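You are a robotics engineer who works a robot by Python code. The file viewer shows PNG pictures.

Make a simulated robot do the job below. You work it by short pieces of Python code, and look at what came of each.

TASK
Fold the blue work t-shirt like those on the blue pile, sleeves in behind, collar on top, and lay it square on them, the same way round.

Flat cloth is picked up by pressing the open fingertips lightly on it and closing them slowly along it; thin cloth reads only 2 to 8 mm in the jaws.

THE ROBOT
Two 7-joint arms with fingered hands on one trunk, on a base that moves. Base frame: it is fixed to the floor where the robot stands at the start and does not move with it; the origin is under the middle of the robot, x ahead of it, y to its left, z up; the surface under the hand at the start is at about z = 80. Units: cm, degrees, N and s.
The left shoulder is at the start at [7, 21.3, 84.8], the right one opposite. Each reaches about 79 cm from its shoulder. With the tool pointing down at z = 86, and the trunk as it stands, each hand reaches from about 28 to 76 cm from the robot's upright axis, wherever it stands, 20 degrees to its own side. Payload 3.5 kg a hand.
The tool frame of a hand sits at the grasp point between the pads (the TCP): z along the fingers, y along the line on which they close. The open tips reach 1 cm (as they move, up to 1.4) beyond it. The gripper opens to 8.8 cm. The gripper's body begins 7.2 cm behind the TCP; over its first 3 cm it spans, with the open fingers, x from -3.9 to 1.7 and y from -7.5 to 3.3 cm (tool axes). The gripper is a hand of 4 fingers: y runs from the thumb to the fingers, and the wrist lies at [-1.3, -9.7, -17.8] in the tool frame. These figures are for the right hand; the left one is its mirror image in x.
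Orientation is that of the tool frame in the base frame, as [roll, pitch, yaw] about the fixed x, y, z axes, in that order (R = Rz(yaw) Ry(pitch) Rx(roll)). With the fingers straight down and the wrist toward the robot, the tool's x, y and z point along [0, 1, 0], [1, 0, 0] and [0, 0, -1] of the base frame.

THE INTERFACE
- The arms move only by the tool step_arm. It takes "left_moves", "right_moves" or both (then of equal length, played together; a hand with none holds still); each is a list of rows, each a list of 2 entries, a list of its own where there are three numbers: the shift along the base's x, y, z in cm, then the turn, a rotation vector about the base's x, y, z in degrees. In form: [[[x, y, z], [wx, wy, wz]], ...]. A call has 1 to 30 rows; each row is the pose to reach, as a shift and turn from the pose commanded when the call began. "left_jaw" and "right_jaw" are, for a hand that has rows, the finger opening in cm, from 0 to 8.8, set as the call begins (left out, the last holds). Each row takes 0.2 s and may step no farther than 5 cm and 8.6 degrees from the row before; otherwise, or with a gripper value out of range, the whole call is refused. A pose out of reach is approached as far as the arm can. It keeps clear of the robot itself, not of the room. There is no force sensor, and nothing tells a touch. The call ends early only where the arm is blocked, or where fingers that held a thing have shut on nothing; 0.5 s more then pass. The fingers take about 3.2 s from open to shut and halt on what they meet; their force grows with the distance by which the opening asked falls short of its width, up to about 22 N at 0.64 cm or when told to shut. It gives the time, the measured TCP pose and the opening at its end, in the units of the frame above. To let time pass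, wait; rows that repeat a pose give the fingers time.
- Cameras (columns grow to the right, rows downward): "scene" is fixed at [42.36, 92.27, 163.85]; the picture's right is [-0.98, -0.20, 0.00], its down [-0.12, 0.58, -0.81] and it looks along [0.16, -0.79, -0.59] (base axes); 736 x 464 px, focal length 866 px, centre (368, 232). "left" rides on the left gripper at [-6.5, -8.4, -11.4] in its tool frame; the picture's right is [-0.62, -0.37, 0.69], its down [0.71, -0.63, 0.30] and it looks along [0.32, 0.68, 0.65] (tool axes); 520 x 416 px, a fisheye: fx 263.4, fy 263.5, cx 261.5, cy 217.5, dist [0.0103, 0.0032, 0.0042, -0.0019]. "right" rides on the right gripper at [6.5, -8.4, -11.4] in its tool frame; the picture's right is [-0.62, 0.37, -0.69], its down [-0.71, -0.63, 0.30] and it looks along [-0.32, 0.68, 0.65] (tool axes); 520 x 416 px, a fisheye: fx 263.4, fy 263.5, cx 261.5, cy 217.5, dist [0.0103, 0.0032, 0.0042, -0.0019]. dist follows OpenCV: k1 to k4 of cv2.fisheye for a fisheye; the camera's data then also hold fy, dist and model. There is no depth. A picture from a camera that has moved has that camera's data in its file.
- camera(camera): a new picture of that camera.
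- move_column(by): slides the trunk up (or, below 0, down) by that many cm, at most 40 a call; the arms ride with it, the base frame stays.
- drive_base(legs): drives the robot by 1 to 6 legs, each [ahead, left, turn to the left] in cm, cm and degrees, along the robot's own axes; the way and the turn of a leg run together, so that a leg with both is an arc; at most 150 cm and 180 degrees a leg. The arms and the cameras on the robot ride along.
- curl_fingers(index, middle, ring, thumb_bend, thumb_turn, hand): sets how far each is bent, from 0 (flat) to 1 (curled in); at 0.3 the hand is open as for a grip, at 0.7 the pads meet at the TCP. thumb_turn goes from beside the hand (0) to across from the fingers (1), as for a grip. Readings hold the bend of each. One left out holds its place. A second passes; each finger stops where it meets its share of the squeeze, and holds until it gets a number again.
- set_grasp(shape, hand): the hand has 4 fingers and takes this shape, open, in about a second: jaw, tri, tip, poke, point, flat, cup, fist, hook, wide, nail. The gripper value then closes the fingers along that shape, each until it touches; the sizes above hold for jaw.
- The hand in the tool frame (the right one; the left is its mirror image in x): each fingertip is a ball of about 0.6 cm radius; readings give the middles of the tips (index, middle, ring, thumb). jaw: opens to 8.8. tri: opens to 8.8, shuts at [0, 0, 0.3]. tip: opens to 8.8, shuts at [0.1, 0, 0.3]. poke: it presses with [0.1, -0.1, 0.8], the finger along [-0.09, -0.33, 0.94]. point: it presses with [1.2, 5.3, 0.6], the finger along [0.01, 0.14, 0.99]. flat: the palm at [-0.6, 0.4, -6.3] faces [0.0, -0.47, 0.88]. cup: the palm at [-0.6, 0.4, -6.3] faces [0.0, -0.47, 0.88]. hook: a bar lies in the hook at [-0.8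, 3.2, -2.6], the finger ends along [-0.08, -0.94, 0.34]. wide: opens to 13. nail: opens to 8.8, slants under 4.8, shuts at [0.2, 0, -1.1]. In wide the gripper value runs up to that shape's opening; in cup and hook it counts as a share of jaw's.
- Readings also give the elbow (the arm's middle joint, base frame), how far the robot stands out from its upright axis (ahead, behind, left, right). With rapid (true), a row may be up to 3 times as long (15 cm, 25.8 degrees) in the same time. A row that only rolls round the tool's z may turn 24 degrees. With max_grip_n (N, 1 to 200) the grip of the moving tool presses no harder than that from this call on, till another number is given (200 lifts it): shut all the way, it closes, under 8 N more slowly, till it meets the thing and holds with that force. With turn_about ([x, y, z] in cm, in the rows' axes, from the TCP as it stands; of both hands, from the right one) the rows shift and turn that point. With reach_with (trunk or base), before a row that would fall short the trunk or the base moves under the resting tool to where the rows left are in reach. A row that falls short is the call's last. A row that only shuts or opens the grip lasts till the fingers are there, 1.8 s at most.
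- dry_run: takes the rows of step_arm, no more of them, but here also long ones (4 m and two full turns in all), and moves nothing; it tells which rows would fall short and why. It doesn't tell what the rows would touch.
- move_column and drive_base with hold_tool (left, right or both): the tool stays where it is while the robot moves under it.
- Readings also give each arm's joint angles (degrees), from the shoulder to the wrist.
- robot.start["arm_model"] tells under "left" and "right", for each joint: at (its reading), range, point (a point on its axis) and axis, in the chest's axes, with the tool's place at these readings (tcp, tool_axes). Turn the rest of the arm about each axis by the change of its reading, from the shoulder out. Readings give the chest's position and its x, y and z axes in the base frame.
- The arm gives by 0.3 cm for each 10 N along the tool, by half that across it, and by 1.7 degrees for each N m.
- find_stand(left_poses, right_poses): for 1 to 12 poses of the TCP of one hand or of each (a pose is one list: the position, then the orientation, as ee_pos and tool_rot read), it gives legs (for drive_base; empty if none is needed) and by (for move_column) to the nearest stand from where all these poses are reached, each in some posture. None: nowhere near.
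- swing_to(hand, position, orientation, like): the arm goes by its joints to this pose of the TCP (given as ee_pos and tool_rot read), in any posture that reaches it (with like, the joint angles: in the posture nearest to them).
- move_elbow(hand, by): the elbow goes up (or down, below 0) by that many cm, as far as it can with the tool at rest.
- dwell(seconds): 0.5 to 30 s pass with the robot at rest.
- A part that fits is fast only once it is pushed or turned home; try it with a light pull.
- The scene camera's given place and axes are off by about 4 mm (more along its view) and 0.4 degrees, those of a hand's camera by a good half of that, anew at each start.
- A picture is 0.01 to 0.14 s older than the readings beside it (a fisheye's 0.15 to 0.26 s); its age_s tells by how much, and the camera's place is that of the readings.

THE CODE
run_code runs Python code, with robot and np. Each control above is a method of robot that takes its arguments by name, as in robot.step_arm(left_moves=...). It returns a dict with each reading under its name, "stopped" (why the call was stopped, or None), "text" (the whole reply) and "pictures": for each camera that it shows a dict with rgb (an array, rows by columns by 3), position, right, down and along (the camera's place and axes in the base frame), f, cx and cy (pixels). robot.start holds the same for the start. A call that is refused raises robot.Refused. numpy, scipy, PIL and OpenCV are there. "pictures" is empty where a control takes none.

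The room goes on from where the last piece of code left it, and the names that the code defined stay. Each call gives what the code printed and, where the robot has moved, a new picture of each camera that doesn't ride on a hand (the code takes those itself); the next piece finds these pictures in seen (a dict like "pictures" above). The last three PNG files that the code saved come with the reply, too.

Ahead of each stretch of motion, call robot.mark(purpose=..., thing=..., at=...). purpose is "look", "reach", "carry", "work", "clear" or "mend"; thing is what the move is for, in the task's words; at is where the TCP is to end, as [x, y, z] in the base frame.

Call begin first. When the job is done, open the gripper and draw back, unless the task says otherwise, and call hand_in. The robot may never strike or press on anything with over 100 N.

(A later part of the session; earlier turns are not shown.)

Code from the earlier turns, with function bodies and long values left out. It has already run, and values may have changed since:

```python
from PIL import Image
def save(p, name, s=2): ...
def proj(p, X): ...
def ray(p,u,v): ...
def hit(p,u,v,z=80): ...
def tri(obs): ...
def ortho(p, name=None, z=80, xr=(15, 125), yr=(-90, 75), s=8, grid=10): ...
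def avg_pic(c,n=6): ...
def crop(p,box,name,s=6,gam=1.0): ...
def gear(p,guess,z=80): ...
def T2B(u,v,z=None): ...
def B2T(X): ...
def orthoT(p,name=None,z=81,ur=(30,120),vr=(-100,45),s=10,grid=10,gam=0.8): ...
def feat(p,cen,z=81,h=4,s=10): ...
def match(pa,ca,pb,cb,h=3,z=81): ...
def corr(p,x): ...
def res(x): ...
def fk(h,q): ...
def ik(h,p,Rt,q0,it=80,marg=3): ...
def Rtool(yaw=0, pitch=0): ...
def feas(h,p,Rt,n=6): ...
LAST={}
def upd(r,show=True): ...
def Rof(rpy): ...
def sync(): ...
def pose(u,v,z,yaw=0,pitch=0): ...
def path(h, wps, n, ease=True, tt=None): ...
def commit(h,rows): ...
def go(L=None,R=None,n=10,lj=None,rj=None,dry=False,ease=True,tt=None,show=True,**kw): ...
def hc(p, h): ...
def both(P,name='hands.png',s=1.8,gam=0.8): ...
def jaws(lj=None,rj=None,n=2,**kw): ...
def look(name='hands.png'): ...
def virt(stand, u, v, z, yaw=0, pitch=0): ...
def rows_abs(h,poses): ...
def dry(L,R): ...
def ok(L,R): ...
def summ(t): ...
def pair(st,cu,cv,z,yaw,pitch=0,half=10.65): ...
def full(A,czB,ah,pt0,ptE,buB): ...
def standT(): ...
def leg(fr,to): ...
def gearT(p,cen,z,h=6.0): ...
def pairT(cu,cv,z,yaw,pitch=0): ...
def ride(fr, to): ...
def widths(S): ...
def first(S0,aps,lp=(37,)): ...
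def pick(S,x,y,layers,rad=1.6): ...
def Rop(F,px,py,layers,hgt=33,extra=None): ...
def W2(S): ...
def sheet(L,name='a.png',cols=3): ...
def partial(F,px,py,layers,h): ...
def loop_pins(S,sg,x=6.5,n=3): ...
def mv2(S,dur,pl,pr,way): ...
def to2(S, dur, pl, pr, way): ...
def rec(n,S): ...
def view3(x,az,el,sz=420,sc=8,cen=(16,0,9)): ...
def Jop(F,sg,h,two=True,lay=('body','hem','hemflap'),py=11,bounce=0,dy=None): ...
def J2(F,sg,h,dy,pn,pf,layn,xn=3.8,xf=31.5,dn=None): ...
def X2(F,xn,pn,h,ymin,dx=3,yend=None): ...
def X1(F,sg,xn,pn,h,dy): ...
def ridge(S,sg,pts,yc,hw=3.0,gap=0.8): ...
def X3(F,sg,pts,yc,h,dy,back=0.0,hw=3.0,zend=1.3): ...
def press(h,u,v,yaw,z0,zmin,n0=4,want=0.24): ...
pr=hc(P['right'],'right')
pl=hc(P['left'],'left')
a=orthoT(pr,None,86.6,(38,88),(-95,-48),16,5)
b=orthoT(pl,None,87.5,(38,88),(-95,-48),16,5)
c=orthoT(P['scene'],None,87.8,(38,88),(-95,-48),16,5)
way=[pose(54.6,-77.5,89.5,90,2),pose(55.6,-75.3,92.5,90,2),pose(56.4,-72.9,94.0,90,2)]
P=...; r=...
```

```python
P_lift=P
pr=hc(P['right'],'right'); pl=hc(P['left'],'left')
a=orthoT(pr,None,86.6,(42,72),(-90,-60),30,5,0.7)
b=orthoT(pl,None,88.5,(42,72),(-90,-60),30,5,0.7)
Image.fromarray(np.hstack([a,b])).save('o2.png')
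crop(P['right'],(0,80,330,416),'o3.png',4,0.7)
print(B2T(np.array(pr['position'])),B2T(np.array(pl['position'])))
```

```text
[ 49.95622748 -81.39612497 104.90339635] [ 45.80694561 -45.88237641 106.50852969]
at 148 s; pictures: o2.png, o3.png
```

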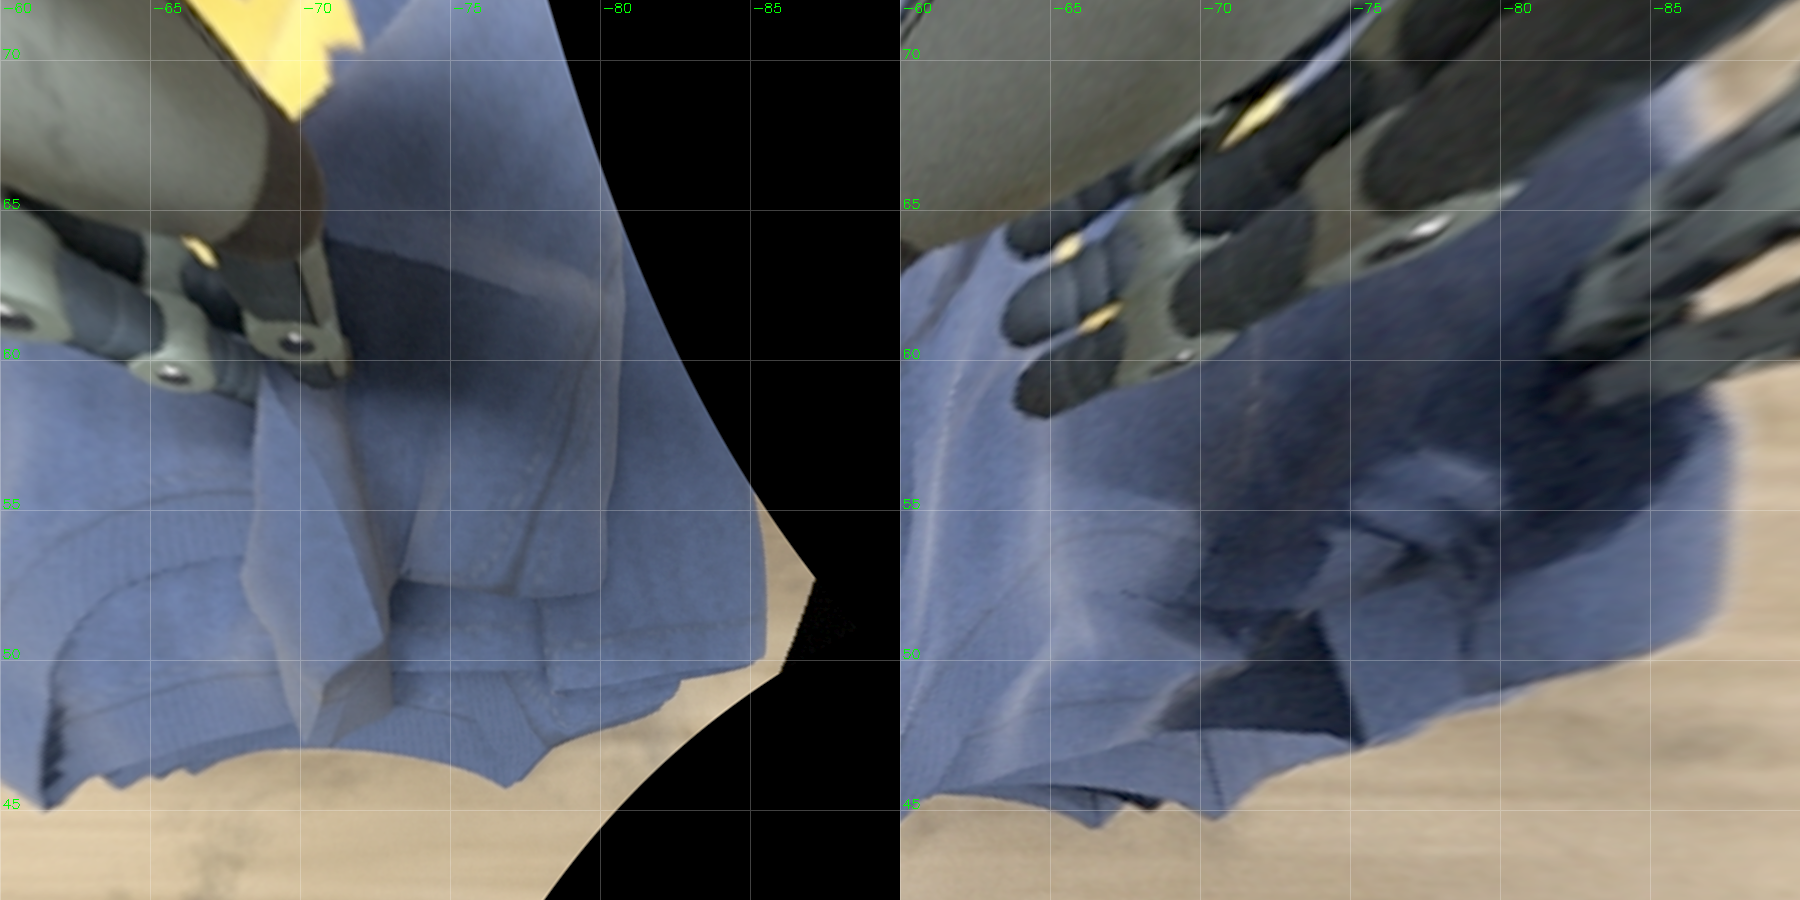

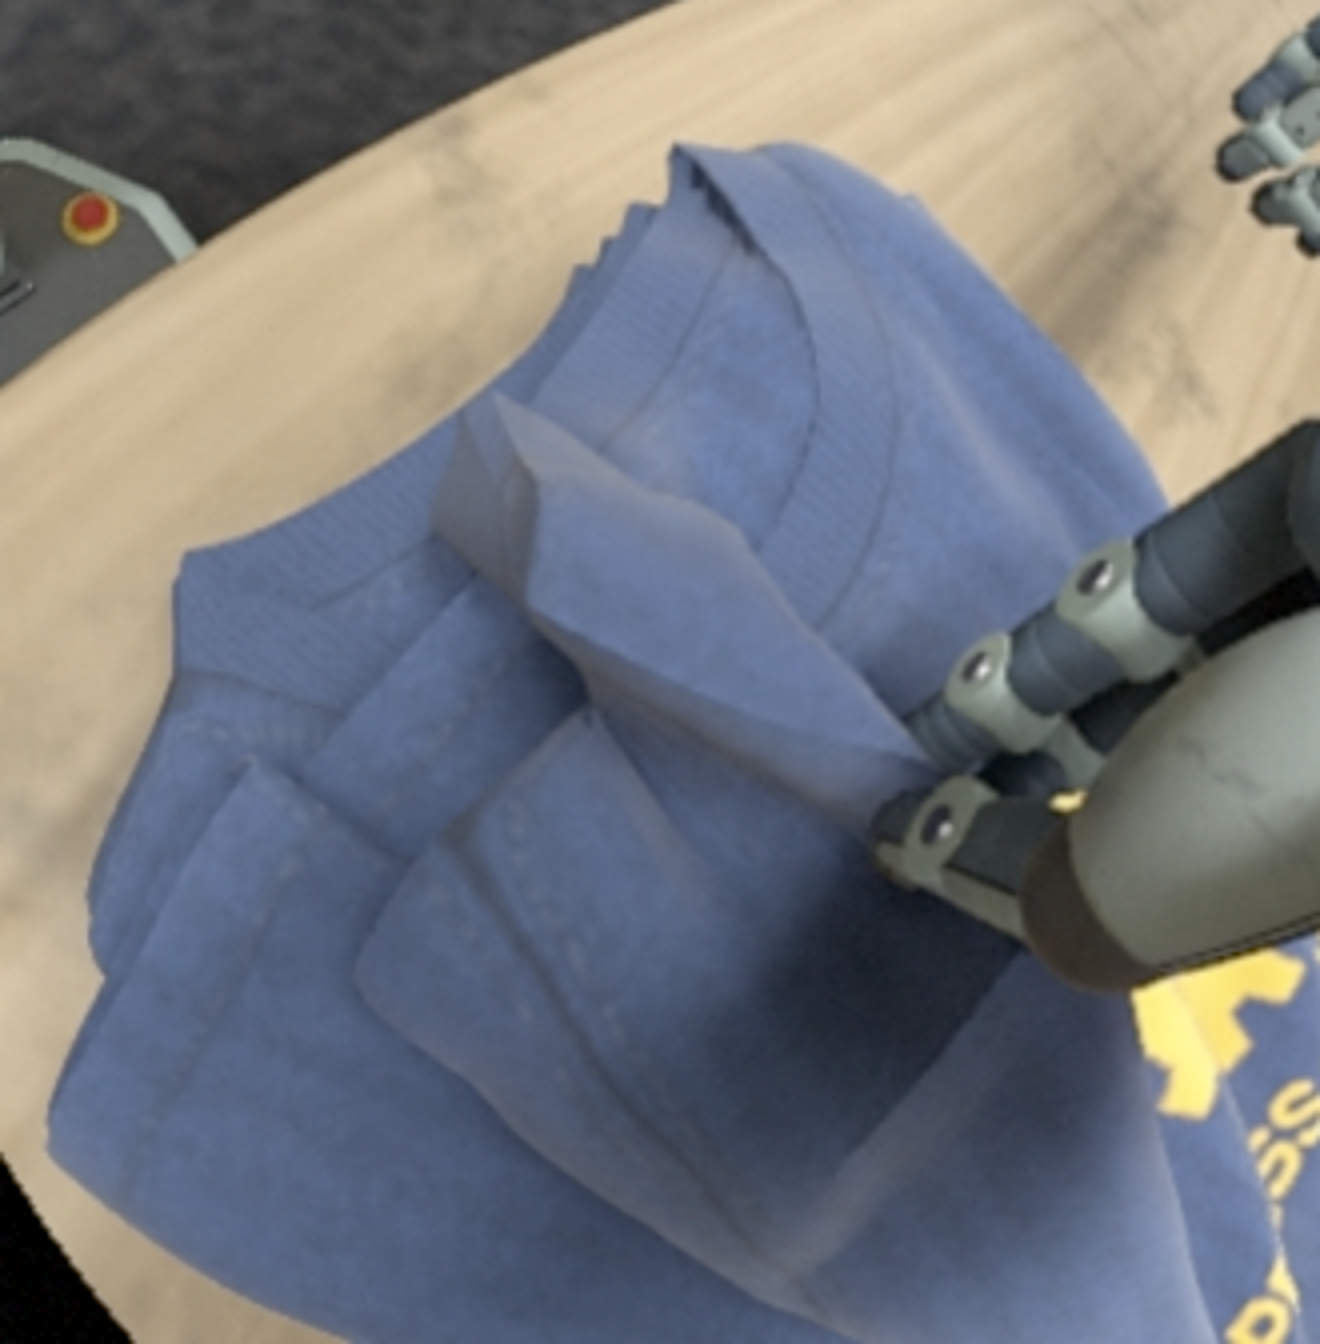

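View /workdir/runs/start0/o2.png

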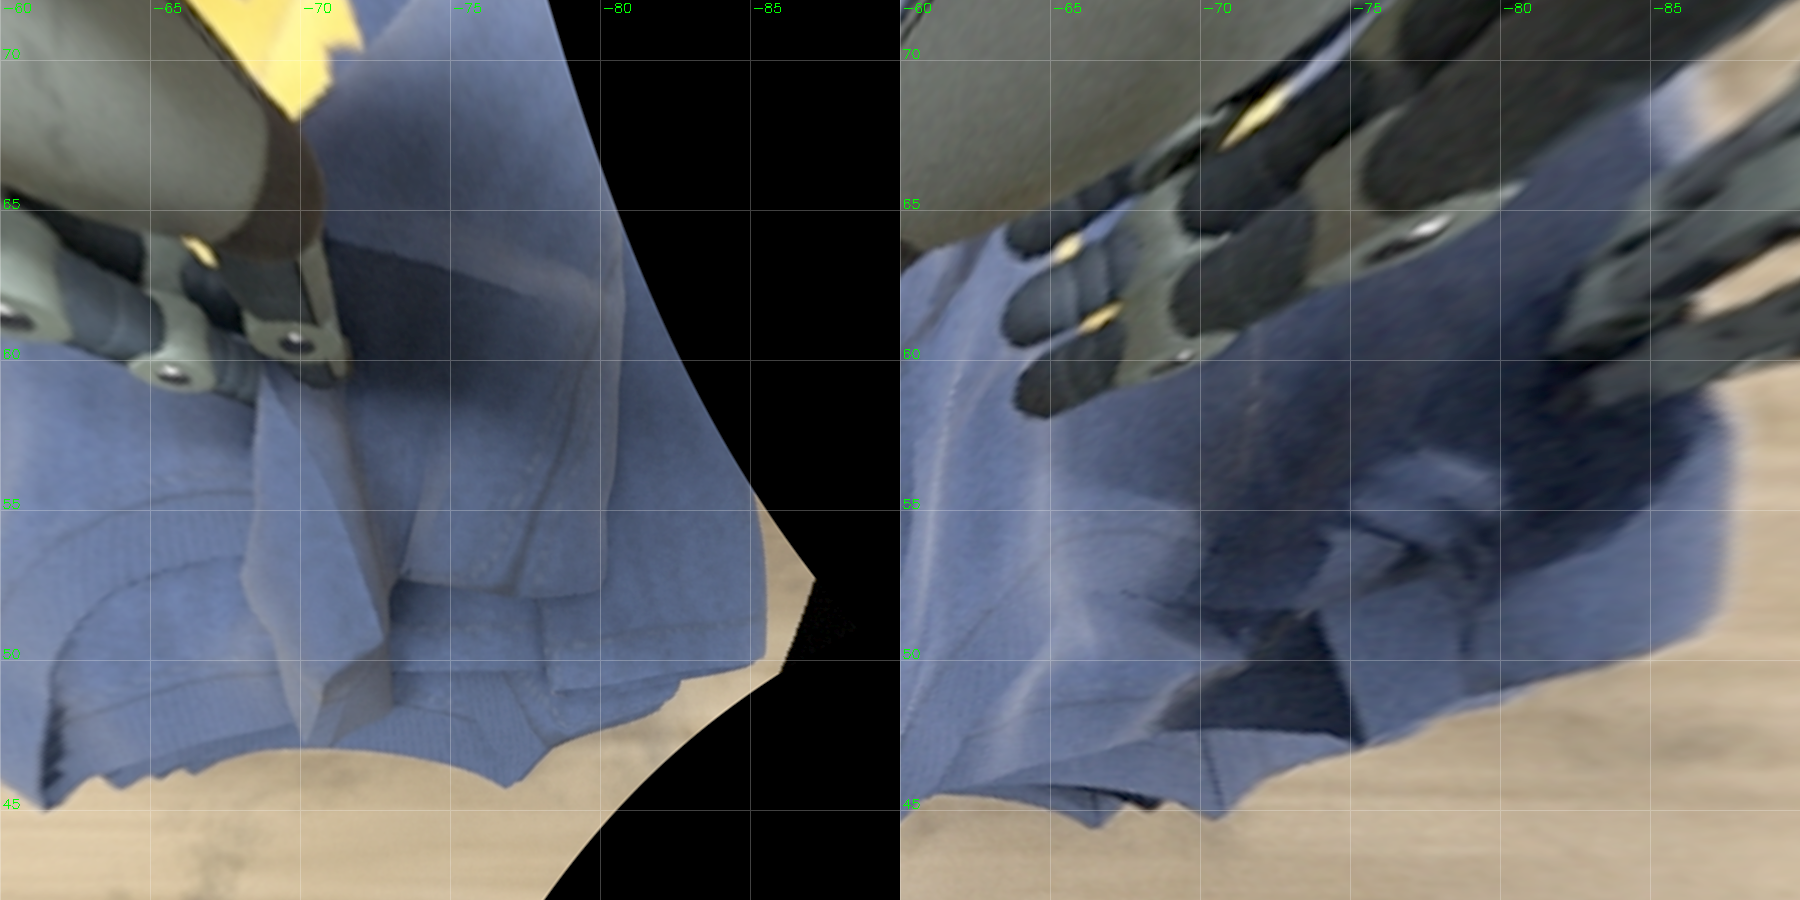

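View /workdir/runs/start0/o3.png

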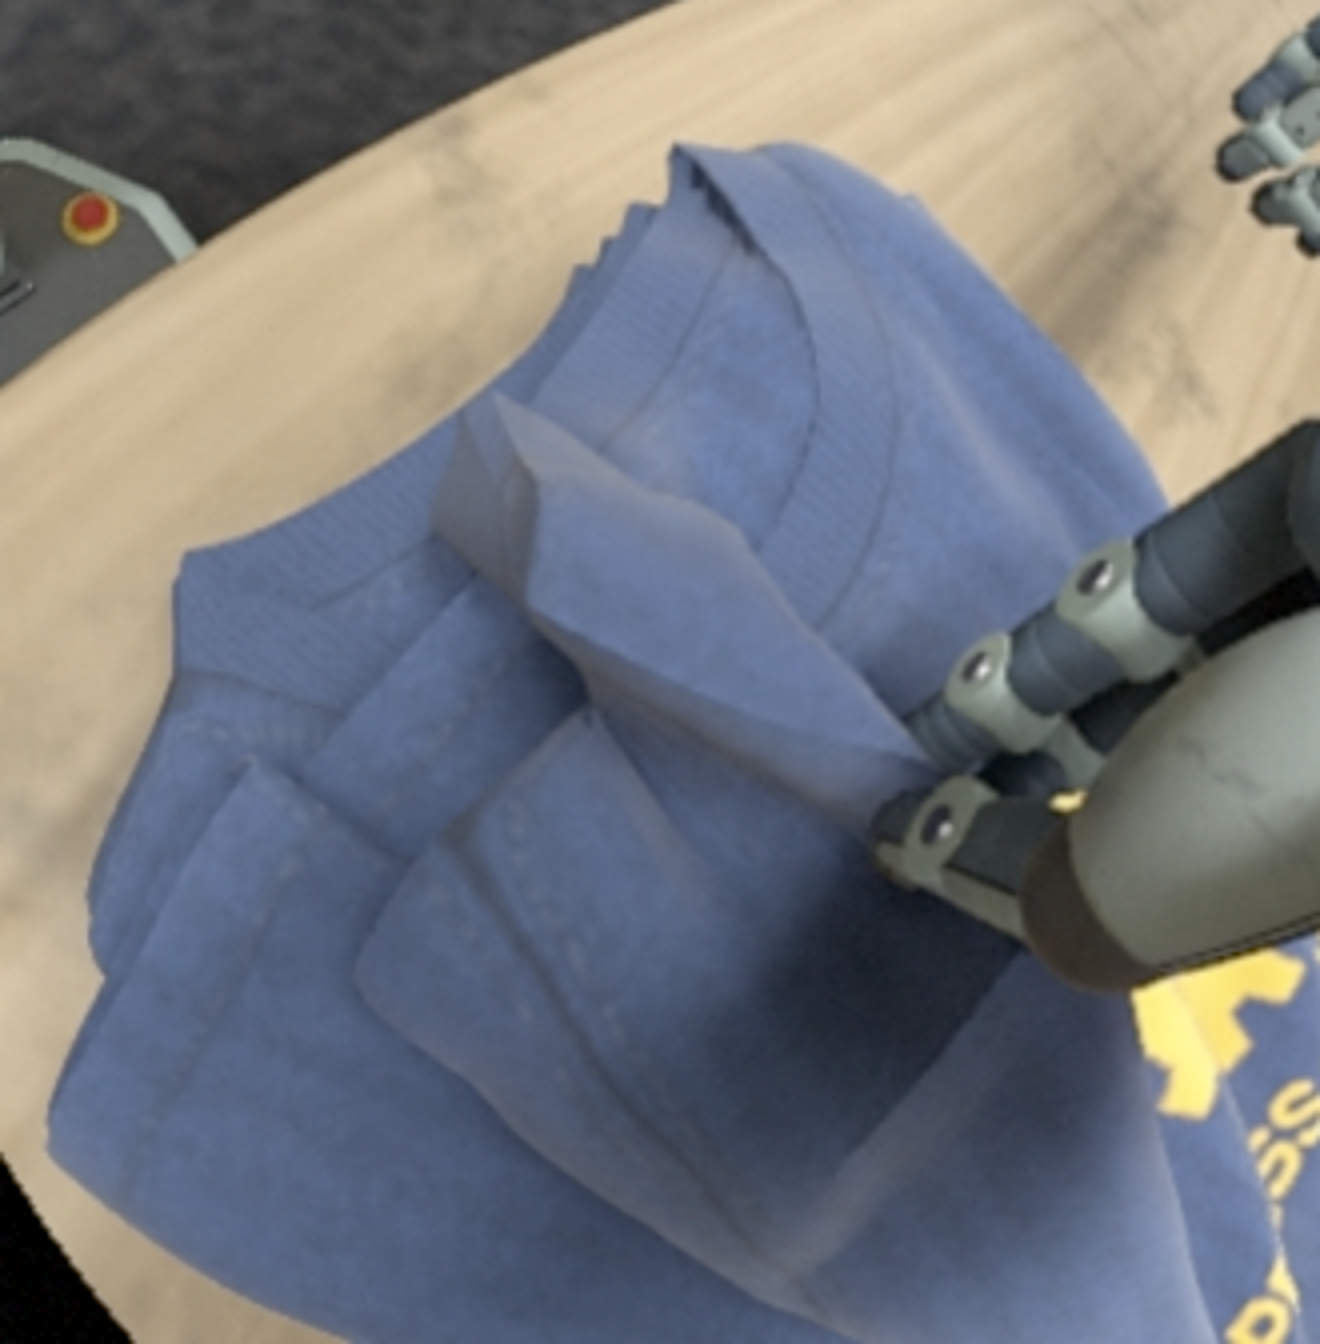

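```python
from scipy.spatial.transform import Rotation as Rot
def pl6(p): return [float(x) for x in p[0]]+[float(x) for x in Rot.from_matrix(p[1]).as_euler('xyz',degrees=True)]
print(standT())
for yaw,pit in [(0,10),(0,25),(-20,10),(-20,25),(-35,15),(-35,30),(-50,25)]:
    Lp=[pose(47,-79,92,yaw,pit),pose(50.8,-80.5,87,yaw,pit),pose(50.8,-76,87,yaw,pit)]
    Rp=[pose(56.4,-72.9,94,90,2),pose(54.6,-78.7,88.7,90,14)]
    r=robot.find_stand(left_poses=[pl6(p) for p in Lp],right_poses=[pl6(p) for p in Rp])
    print(yaw,pit,r['text'][:300])
print({k:LAST[k] for k in LAST if 'elbow' in k or 'chest' in k})
```

```text
[ 10.60137154 -70.15204146  -0.3       ]
0 10 legs: []
by: 0.0
0 25 legs: [[0.0, 7.5, 0.0]]
by: 0.0
-20 10 legs: []
by: 0.0
-20 25 legs: []
by: 0.0
-35 15 legs: []
by: 0.0
-35 30 legs: []
by: 0.0
-50 25 legs: []
by: 0.0
{'left_elbow': [42.61, -21.0, 134.01], 'right_elbow': [65.19, -89.6, 129.99], 'chest position': [26.23, -65.6, 121.18], 'chest axes': [[0.9764, 0.2158, -0.0034], [-0.2158, 0.9764, -0.0006], [0.0032, 0.0013, 1.0]]}
at 148 s; pictures: scene
```

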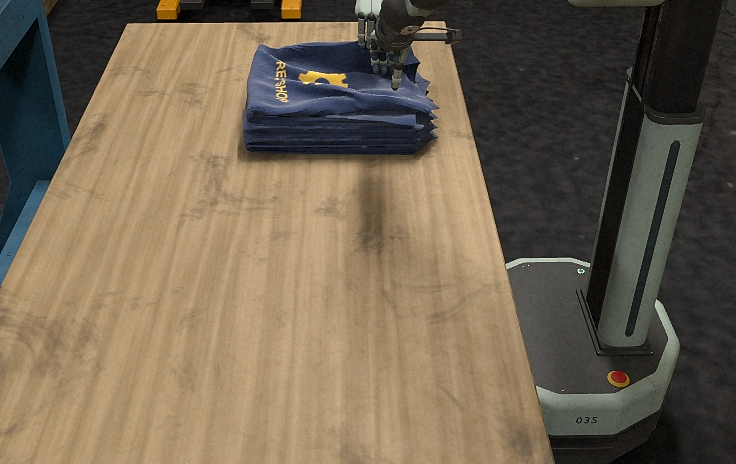

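```python
for yaw,pit in [(-35,30),(-35,38),(-25,32),(-45,35),(-50,42),(-15,28)]:
    way=[pose(47,-61,96.5,(-80+yaw)/2-5,pit*0.6),pose(44.5,-73,94.5,yaw-5,pit),pose(47.5,-81,91,yaw,pit),pose(51,-82,88.6,yaw,pit),pose(51,-82,87,yaw,pit),pose(51,-77,87,yaw,pit)]
    r=robot.dry_run(left_moves=path('left',way,30,False))
    print(yaw,pit,r['text'][:700].replace('\n',' | '));print()
```

```text
-35 30 left hand would fall short: row 13, 14, 15, 16, 20, 21, 22 (row 13: joint 4 at its end (1 is at the shoulder); short by 1.2 cm and 3.0 degrees; another posture of the arm reaches the last pose; with reach_with the robot looks for a place from which the rows are in reach) | left fingertips at the last pose, as now bent (base frame): [[68.7, -65.1, 87.9], [69.4, -63.9, 87.9], [69.6, -62.5, 88.2], [65.0, -63.0, 85.5]]

-35 38 left hand would fall short: row 20, 21, 22, 23 (row 20: joint 5, 7 at its end (1 is at the shoulder); short by 1.6 cm and 2.0 degrees; another posture of the arm reaches the last pose; with reach_with the robot looks for a place from which the rows are in reach) | left fingertips at the last pose, as now bent (base frame): [[68.6, -65.0, 88.2], [69.2, -63.8, 88.2], [69.5, -62.4, 88.5], [65.2, -63.1, 85.2]]

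-25 32 left hand would fall short: row 11, 12, 13, 14, 15, 16, 17, 18, 19, 20, 21, 22, 23, 24, 25, 26 (row 11: joint 4 at its end (1 is at the shoulder); short by 1.1 cm and 3.0 degrees; another posture of the arm reaches the last pose; with reach_with the robot looks for a place from which the rows are in reach) | left fingertips at the last pose, as now bent (base frame): [[68.9, -64.8, 88.0], [69.3, -63.4, 88.0], [69.3, -62.0, 88.3], [64.9, -63.4, 85.4]]

-45 35 every row is in reach | left fingertips at the last pose, as now bent (base frame): [[68.4, -65.4, 88.1], [69.3, -64.2, 88.1], [69.7, -62.9, 88.4], [65.3, -62.8, 85.3]]

-50 42 every row is in reach | left fingertips at the last pose, as now bent (base frame): [[68.1, -65.4, 88.4], [69.1, -64.4, 88.4], [69.7, -63.0, 88.6], [65.5, -62.8, 85.1]]

-15 28 left hand would fall short: row 10, 11, 12, 13, 14, 15, 16, 17, 18, 19, 20, 21, 22, 23, 24, 25, 26, 27, 28, 29, 30 (row 10: joint 4 at its end (1 is at the shoulder); short by 1.1 cm and 4.0 degrees; another posture of the arm reaches the last pose; with reach_with the robot looks for a place from which the rows are in reach) | left fingertips at the last pose, as now bent (base frame): [[69.1, -64.4, 87.8], [69.3, -63.0, 87.8], [69.1, -61.6, 88.1], [64.8, -63.7, 85.5]]
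at 148 s; pictures: scene
```

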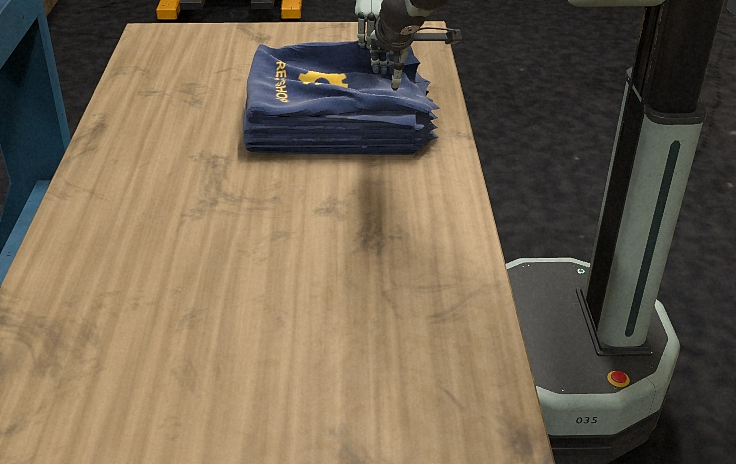

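```python
Y,PT=-45,35
wl=[pose(47,-61,96.5,-67,21),pose(44.5,-73,94.5,-50,PT),pose(47.5,-81,91.3,Y,PT),pose(51.4,-82,88.8,Y,PT)]
wr=[pose(57.5,-70.0,93.7,90,2)]
r=go(wl,wr,20,dry=True)
if 'every row is in reach' in r['text']:
    robot.mark(purpose='mend',thing='hem corner of the blue work t-shirt',at=[float(x) for x in T2B(51.4,-82,87.3)])
    r=go(wl,wr,20,lj=0)
    P=look()
```

```text
every row is in reach
left fingertips at the last pose, as now bent (base frame): [[69.9, -70.2, 89.9], [70.8, -69.0, 89.9], [71.2, -67.7, 90.2], [66.8, -67.6, 87.1]]
right fingertips at the last pose, as now bent (base frame): [[71.1, -55.8, 93.5], [72.5, -55.5, 93.4], [73.9, -55.2, 93.7], [71.9, -56.9, 93.4]]
t 153.1 stopped None base [25.88, -66.06, 12.5] chest z 121.21
  left T [ 51.47 -82.06  88.75] rot [145.0, -0.2, 57.8] w 0.0 q [66.0, 16.2, 55.0, 110.9, -46.1, 47.9, -124.3]
  right T [ 57.48 -69.96  93.69] rot [177.9, 0.2, -167.4] w 0.0 q [110.8, 19.5, 45.1, 96.9, 9.8, -21.0, -92.2]
  err left [ 0.07 -0.06 -0.05] tips [[-0.71, 0.32, 0.44], [0.89, 0.19, 0.32], [2.25, 0.2, 0.04], [0.03, -0.34, 0.18]] bend [0.7, 0.71, 0.71, 0.71, 1.0]
  err right [-0.02  0.04 -0.01] tips [[0.41, -0.23, 0.12], [-0.89, -0.24, 0.28], [-2.32, -0.1, 0.03], [-0.01, -1.56, 0.26]] bend [0.72, 0.72, 0.72, 0.61, 1.0]
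at 153 s; pictures: scene, hands.png
```

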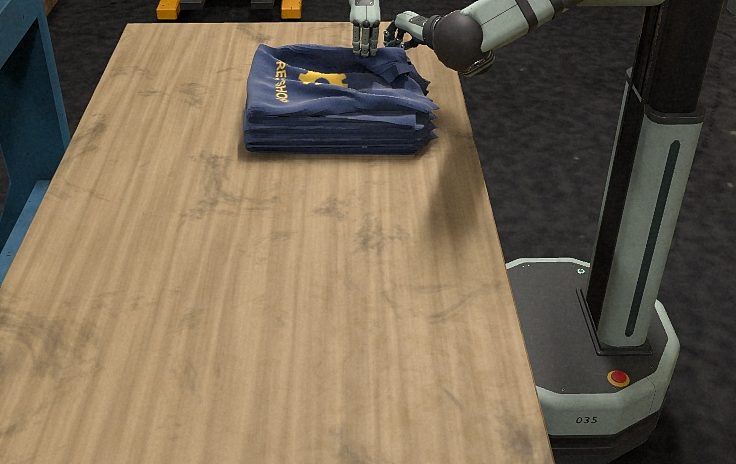

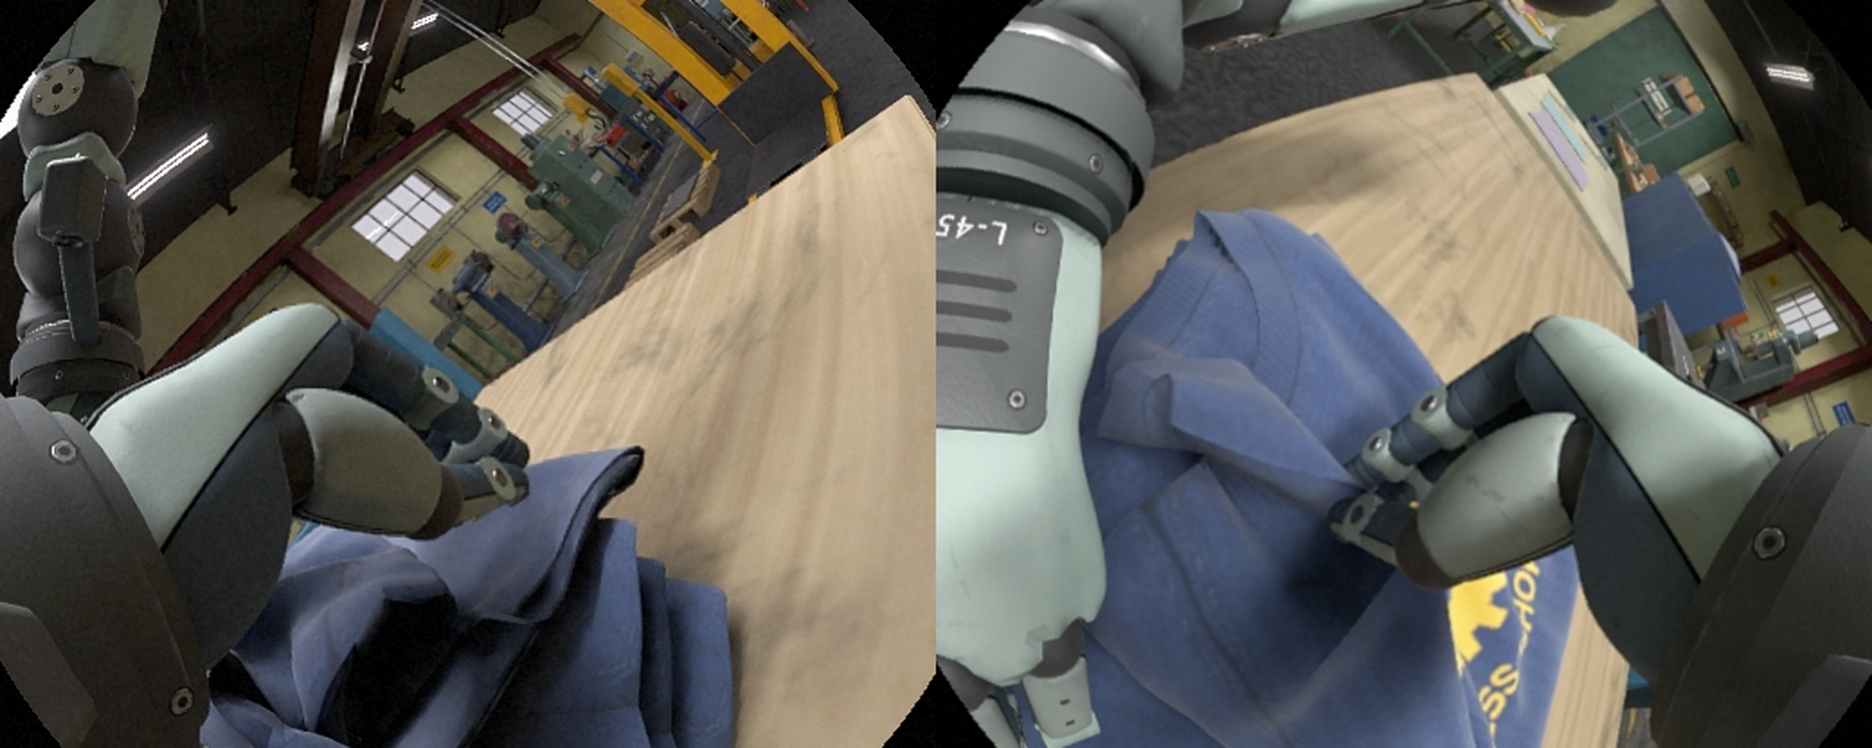

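```python
P_h0=P
pl=hc(P['left'],'left'); pr=hc(P['right'],'right')
crop(P['left'],(100,200,440,416),'o3.png',5,0.6)
print(B2T(np.array(pl['position'])),B2T(np.array(pr['position'])))
for X in [(50,-85.5,86.6),(50,-85.5,87.5),(49.2,-78.3,86.8),(48.3,-82.5,85.5),(51.4,-82,86.8),(51.4,-82,88.1)]:
    uv=proj(pl,T2B(*X)); print(X,((uv-np.array([100,200]))*5).round())
```

```text
[ 37.26622788 -76.94569791  93.28989709] [ 50.96874758 -78.51890603 104.67358022]
(50, -85.5, 86.6) [1196.  179.]
(50, -85.5, 87.5) [1145.  136.]
(49.2, -78.3, 86.8) [944. 709.]
(48.3, -82.5, 85.5) [1257.  422.]
(51.4, -82, 86.8) [1005.  416.]
(51.4, -82, 88.1) [925. 357.]
at 153 s; pictures: o3.png
```

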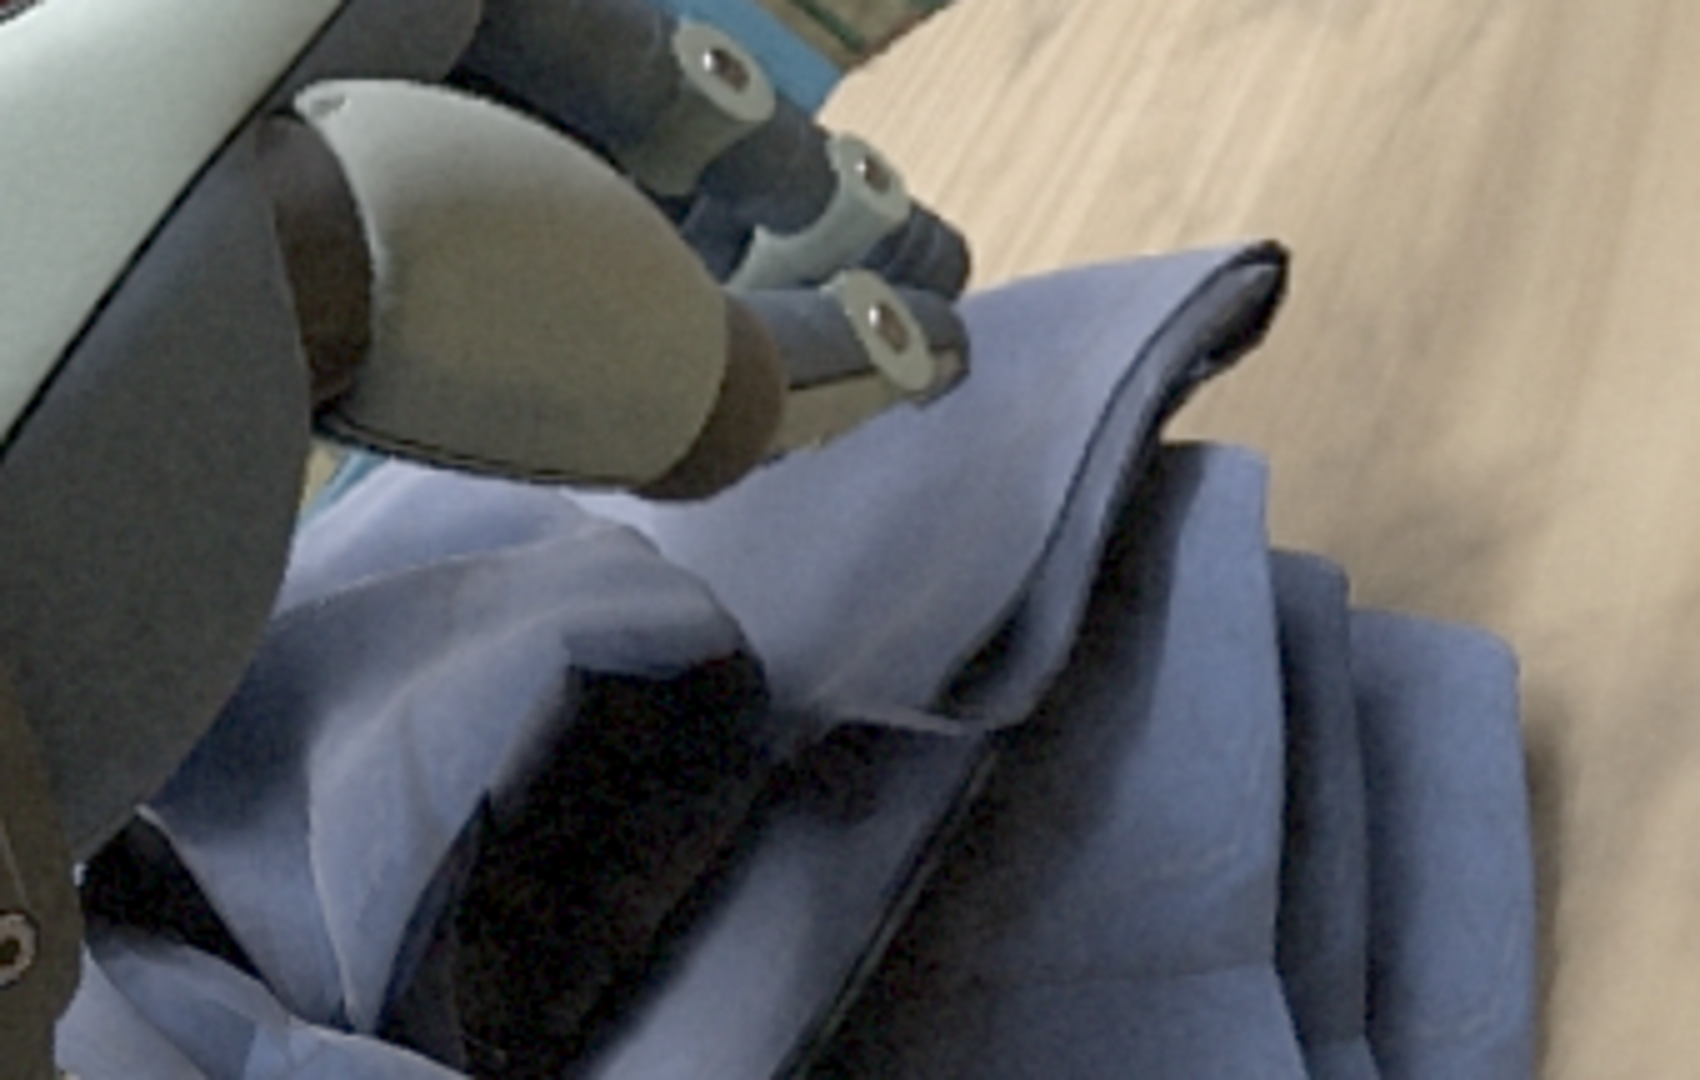

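```python
z=87.6; n=2
while True:
    r=go([pose(51.4,-82,z,Y,PT)],None,n,show=False)
    e=r['left_ee_pos'][2]-z; print(round(z,2),'err',round(e,2),r['left_tool_rot'],r['left_fingertips'],r['stopped'])
    if e>=0.18 or z<=86.2 or r['stopped']: break
    z-=0.4 if e<0.05 else 0.22; n=1
zc=z
P=look()
```

```text
87.6 err -0.01 [145.0, -0.2, 57.8] [[-0.71, 0.32, 0.44], [0.88, 0.1, 0.3], [2.25, 0.2, 0.04], [0.03, -0.34, 0.18]] None
87.2 err -0.06 [145.1, -0.2, 57.8] [[-0.82, -0.14, 0.21], [1.03, 0.07, 0.36], [2.31, -0.03, 0.03], [-0.04, 0.33, 0.0]] None
86.8 err 0.06 [145.0, -0.2, 57.7] [[-0.5, -0.3, 0.13], [0.95, -0.06, 0.17], [2.35, -0.09, 0.0], [0.2, 0.91, -0.36]] None
86.58 err 0.22 [144.9, -0.2, 57.7] [[-0.5, -0.3, 0.13], [0.97, -0.1, 0.33], [2.35, -0.09, 0.0], [0.17, 1.02, -0.25]] None
at 158 s; pictures: scene, hands.png
```

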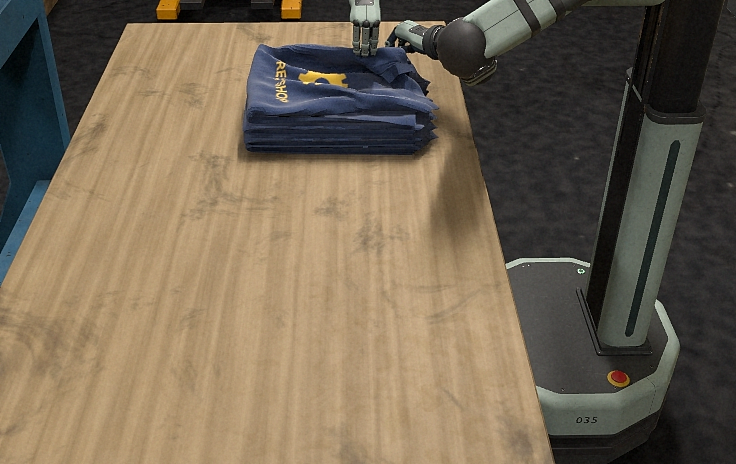

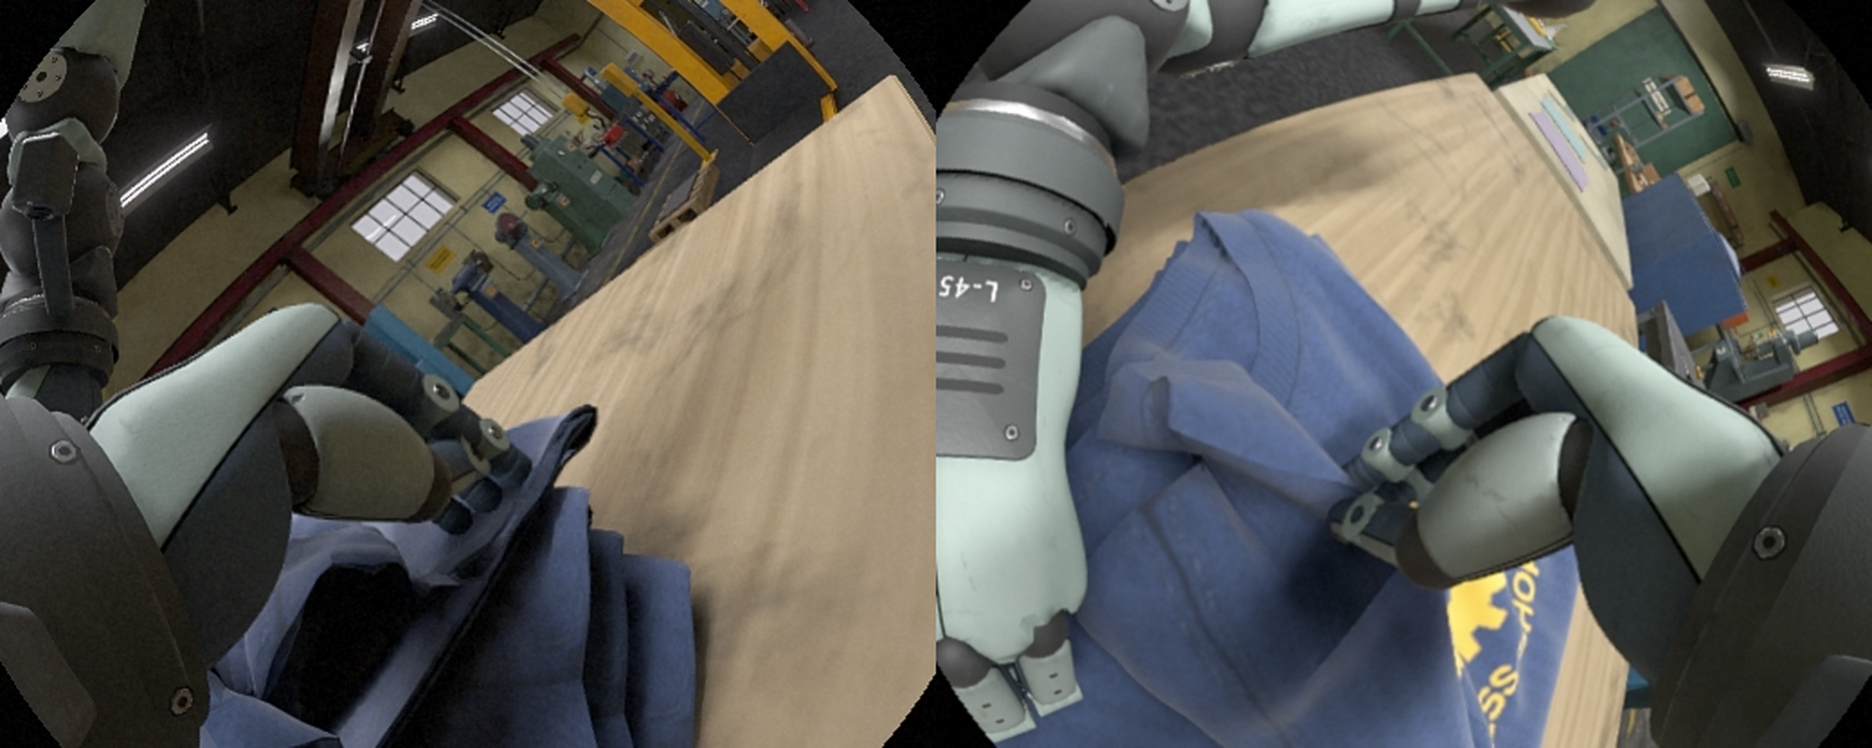

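```python
P_h1=P
r=go([pose(51.3,-79.3,86.62,Y,PT)],None,6,ease=False)
P=look()
pl=hc(P['left'],'left')
crop(P['left'],(100,180,440,416),'o3.png',5,0.6)
for X in [(50,-85.5,85.4),(50,-84.5,86),(50,-83.5,86.4),(49.2,-78.3,86.8),(49.2,-75.6,86.8),(48.3,-82.5,85.5)]:
    uv=proj(pl,T2B(*X)); print(X,((uv-np.array([100,180]))*5).round())
```

```text
t 161.3 stopped None base [25.88, -66.06, 12.5] chest z 121.24
  left T [ 51.33 -79.46  86.82] rot [144.8, -0.1, 57.8] w 0.0 q [64.2, 19.8, 52.0, 110.6, -49.8, 42.9, -126.4]
  right T [ 57.46 -69.98  93.7 ] rot [177.9, 0.2, -167.3] w 0.0 q [110.7, 19.4, 45.1, 96.8, 9.8, -21.0, -92.2]
  err left [ 0.03 -0.16  0.2 ] tips [[-0.55, -0.21, 0.06], [0.97, -0.1, 0.33], [2.35, -0.09, 0.0], [0.18, 1.09, -0.27]] bend [0.73, 0.72, 0.72, 0.7, 1.0]
   
(50, -85.5, 85.4) [1221.  101.]
(50, -84.5, 86) [1162.  126.]
(50, -83.5, 86.4) [1110.  164.]
(49.2, -78.3, 86.8) [916. 494.]
(49.2, -75.6, 86.8) [779. 723.]
(48.3, -82.5, 85.5) [1216.  235.]
at 162 s; pictures: scene, hands.png, o3.png
```

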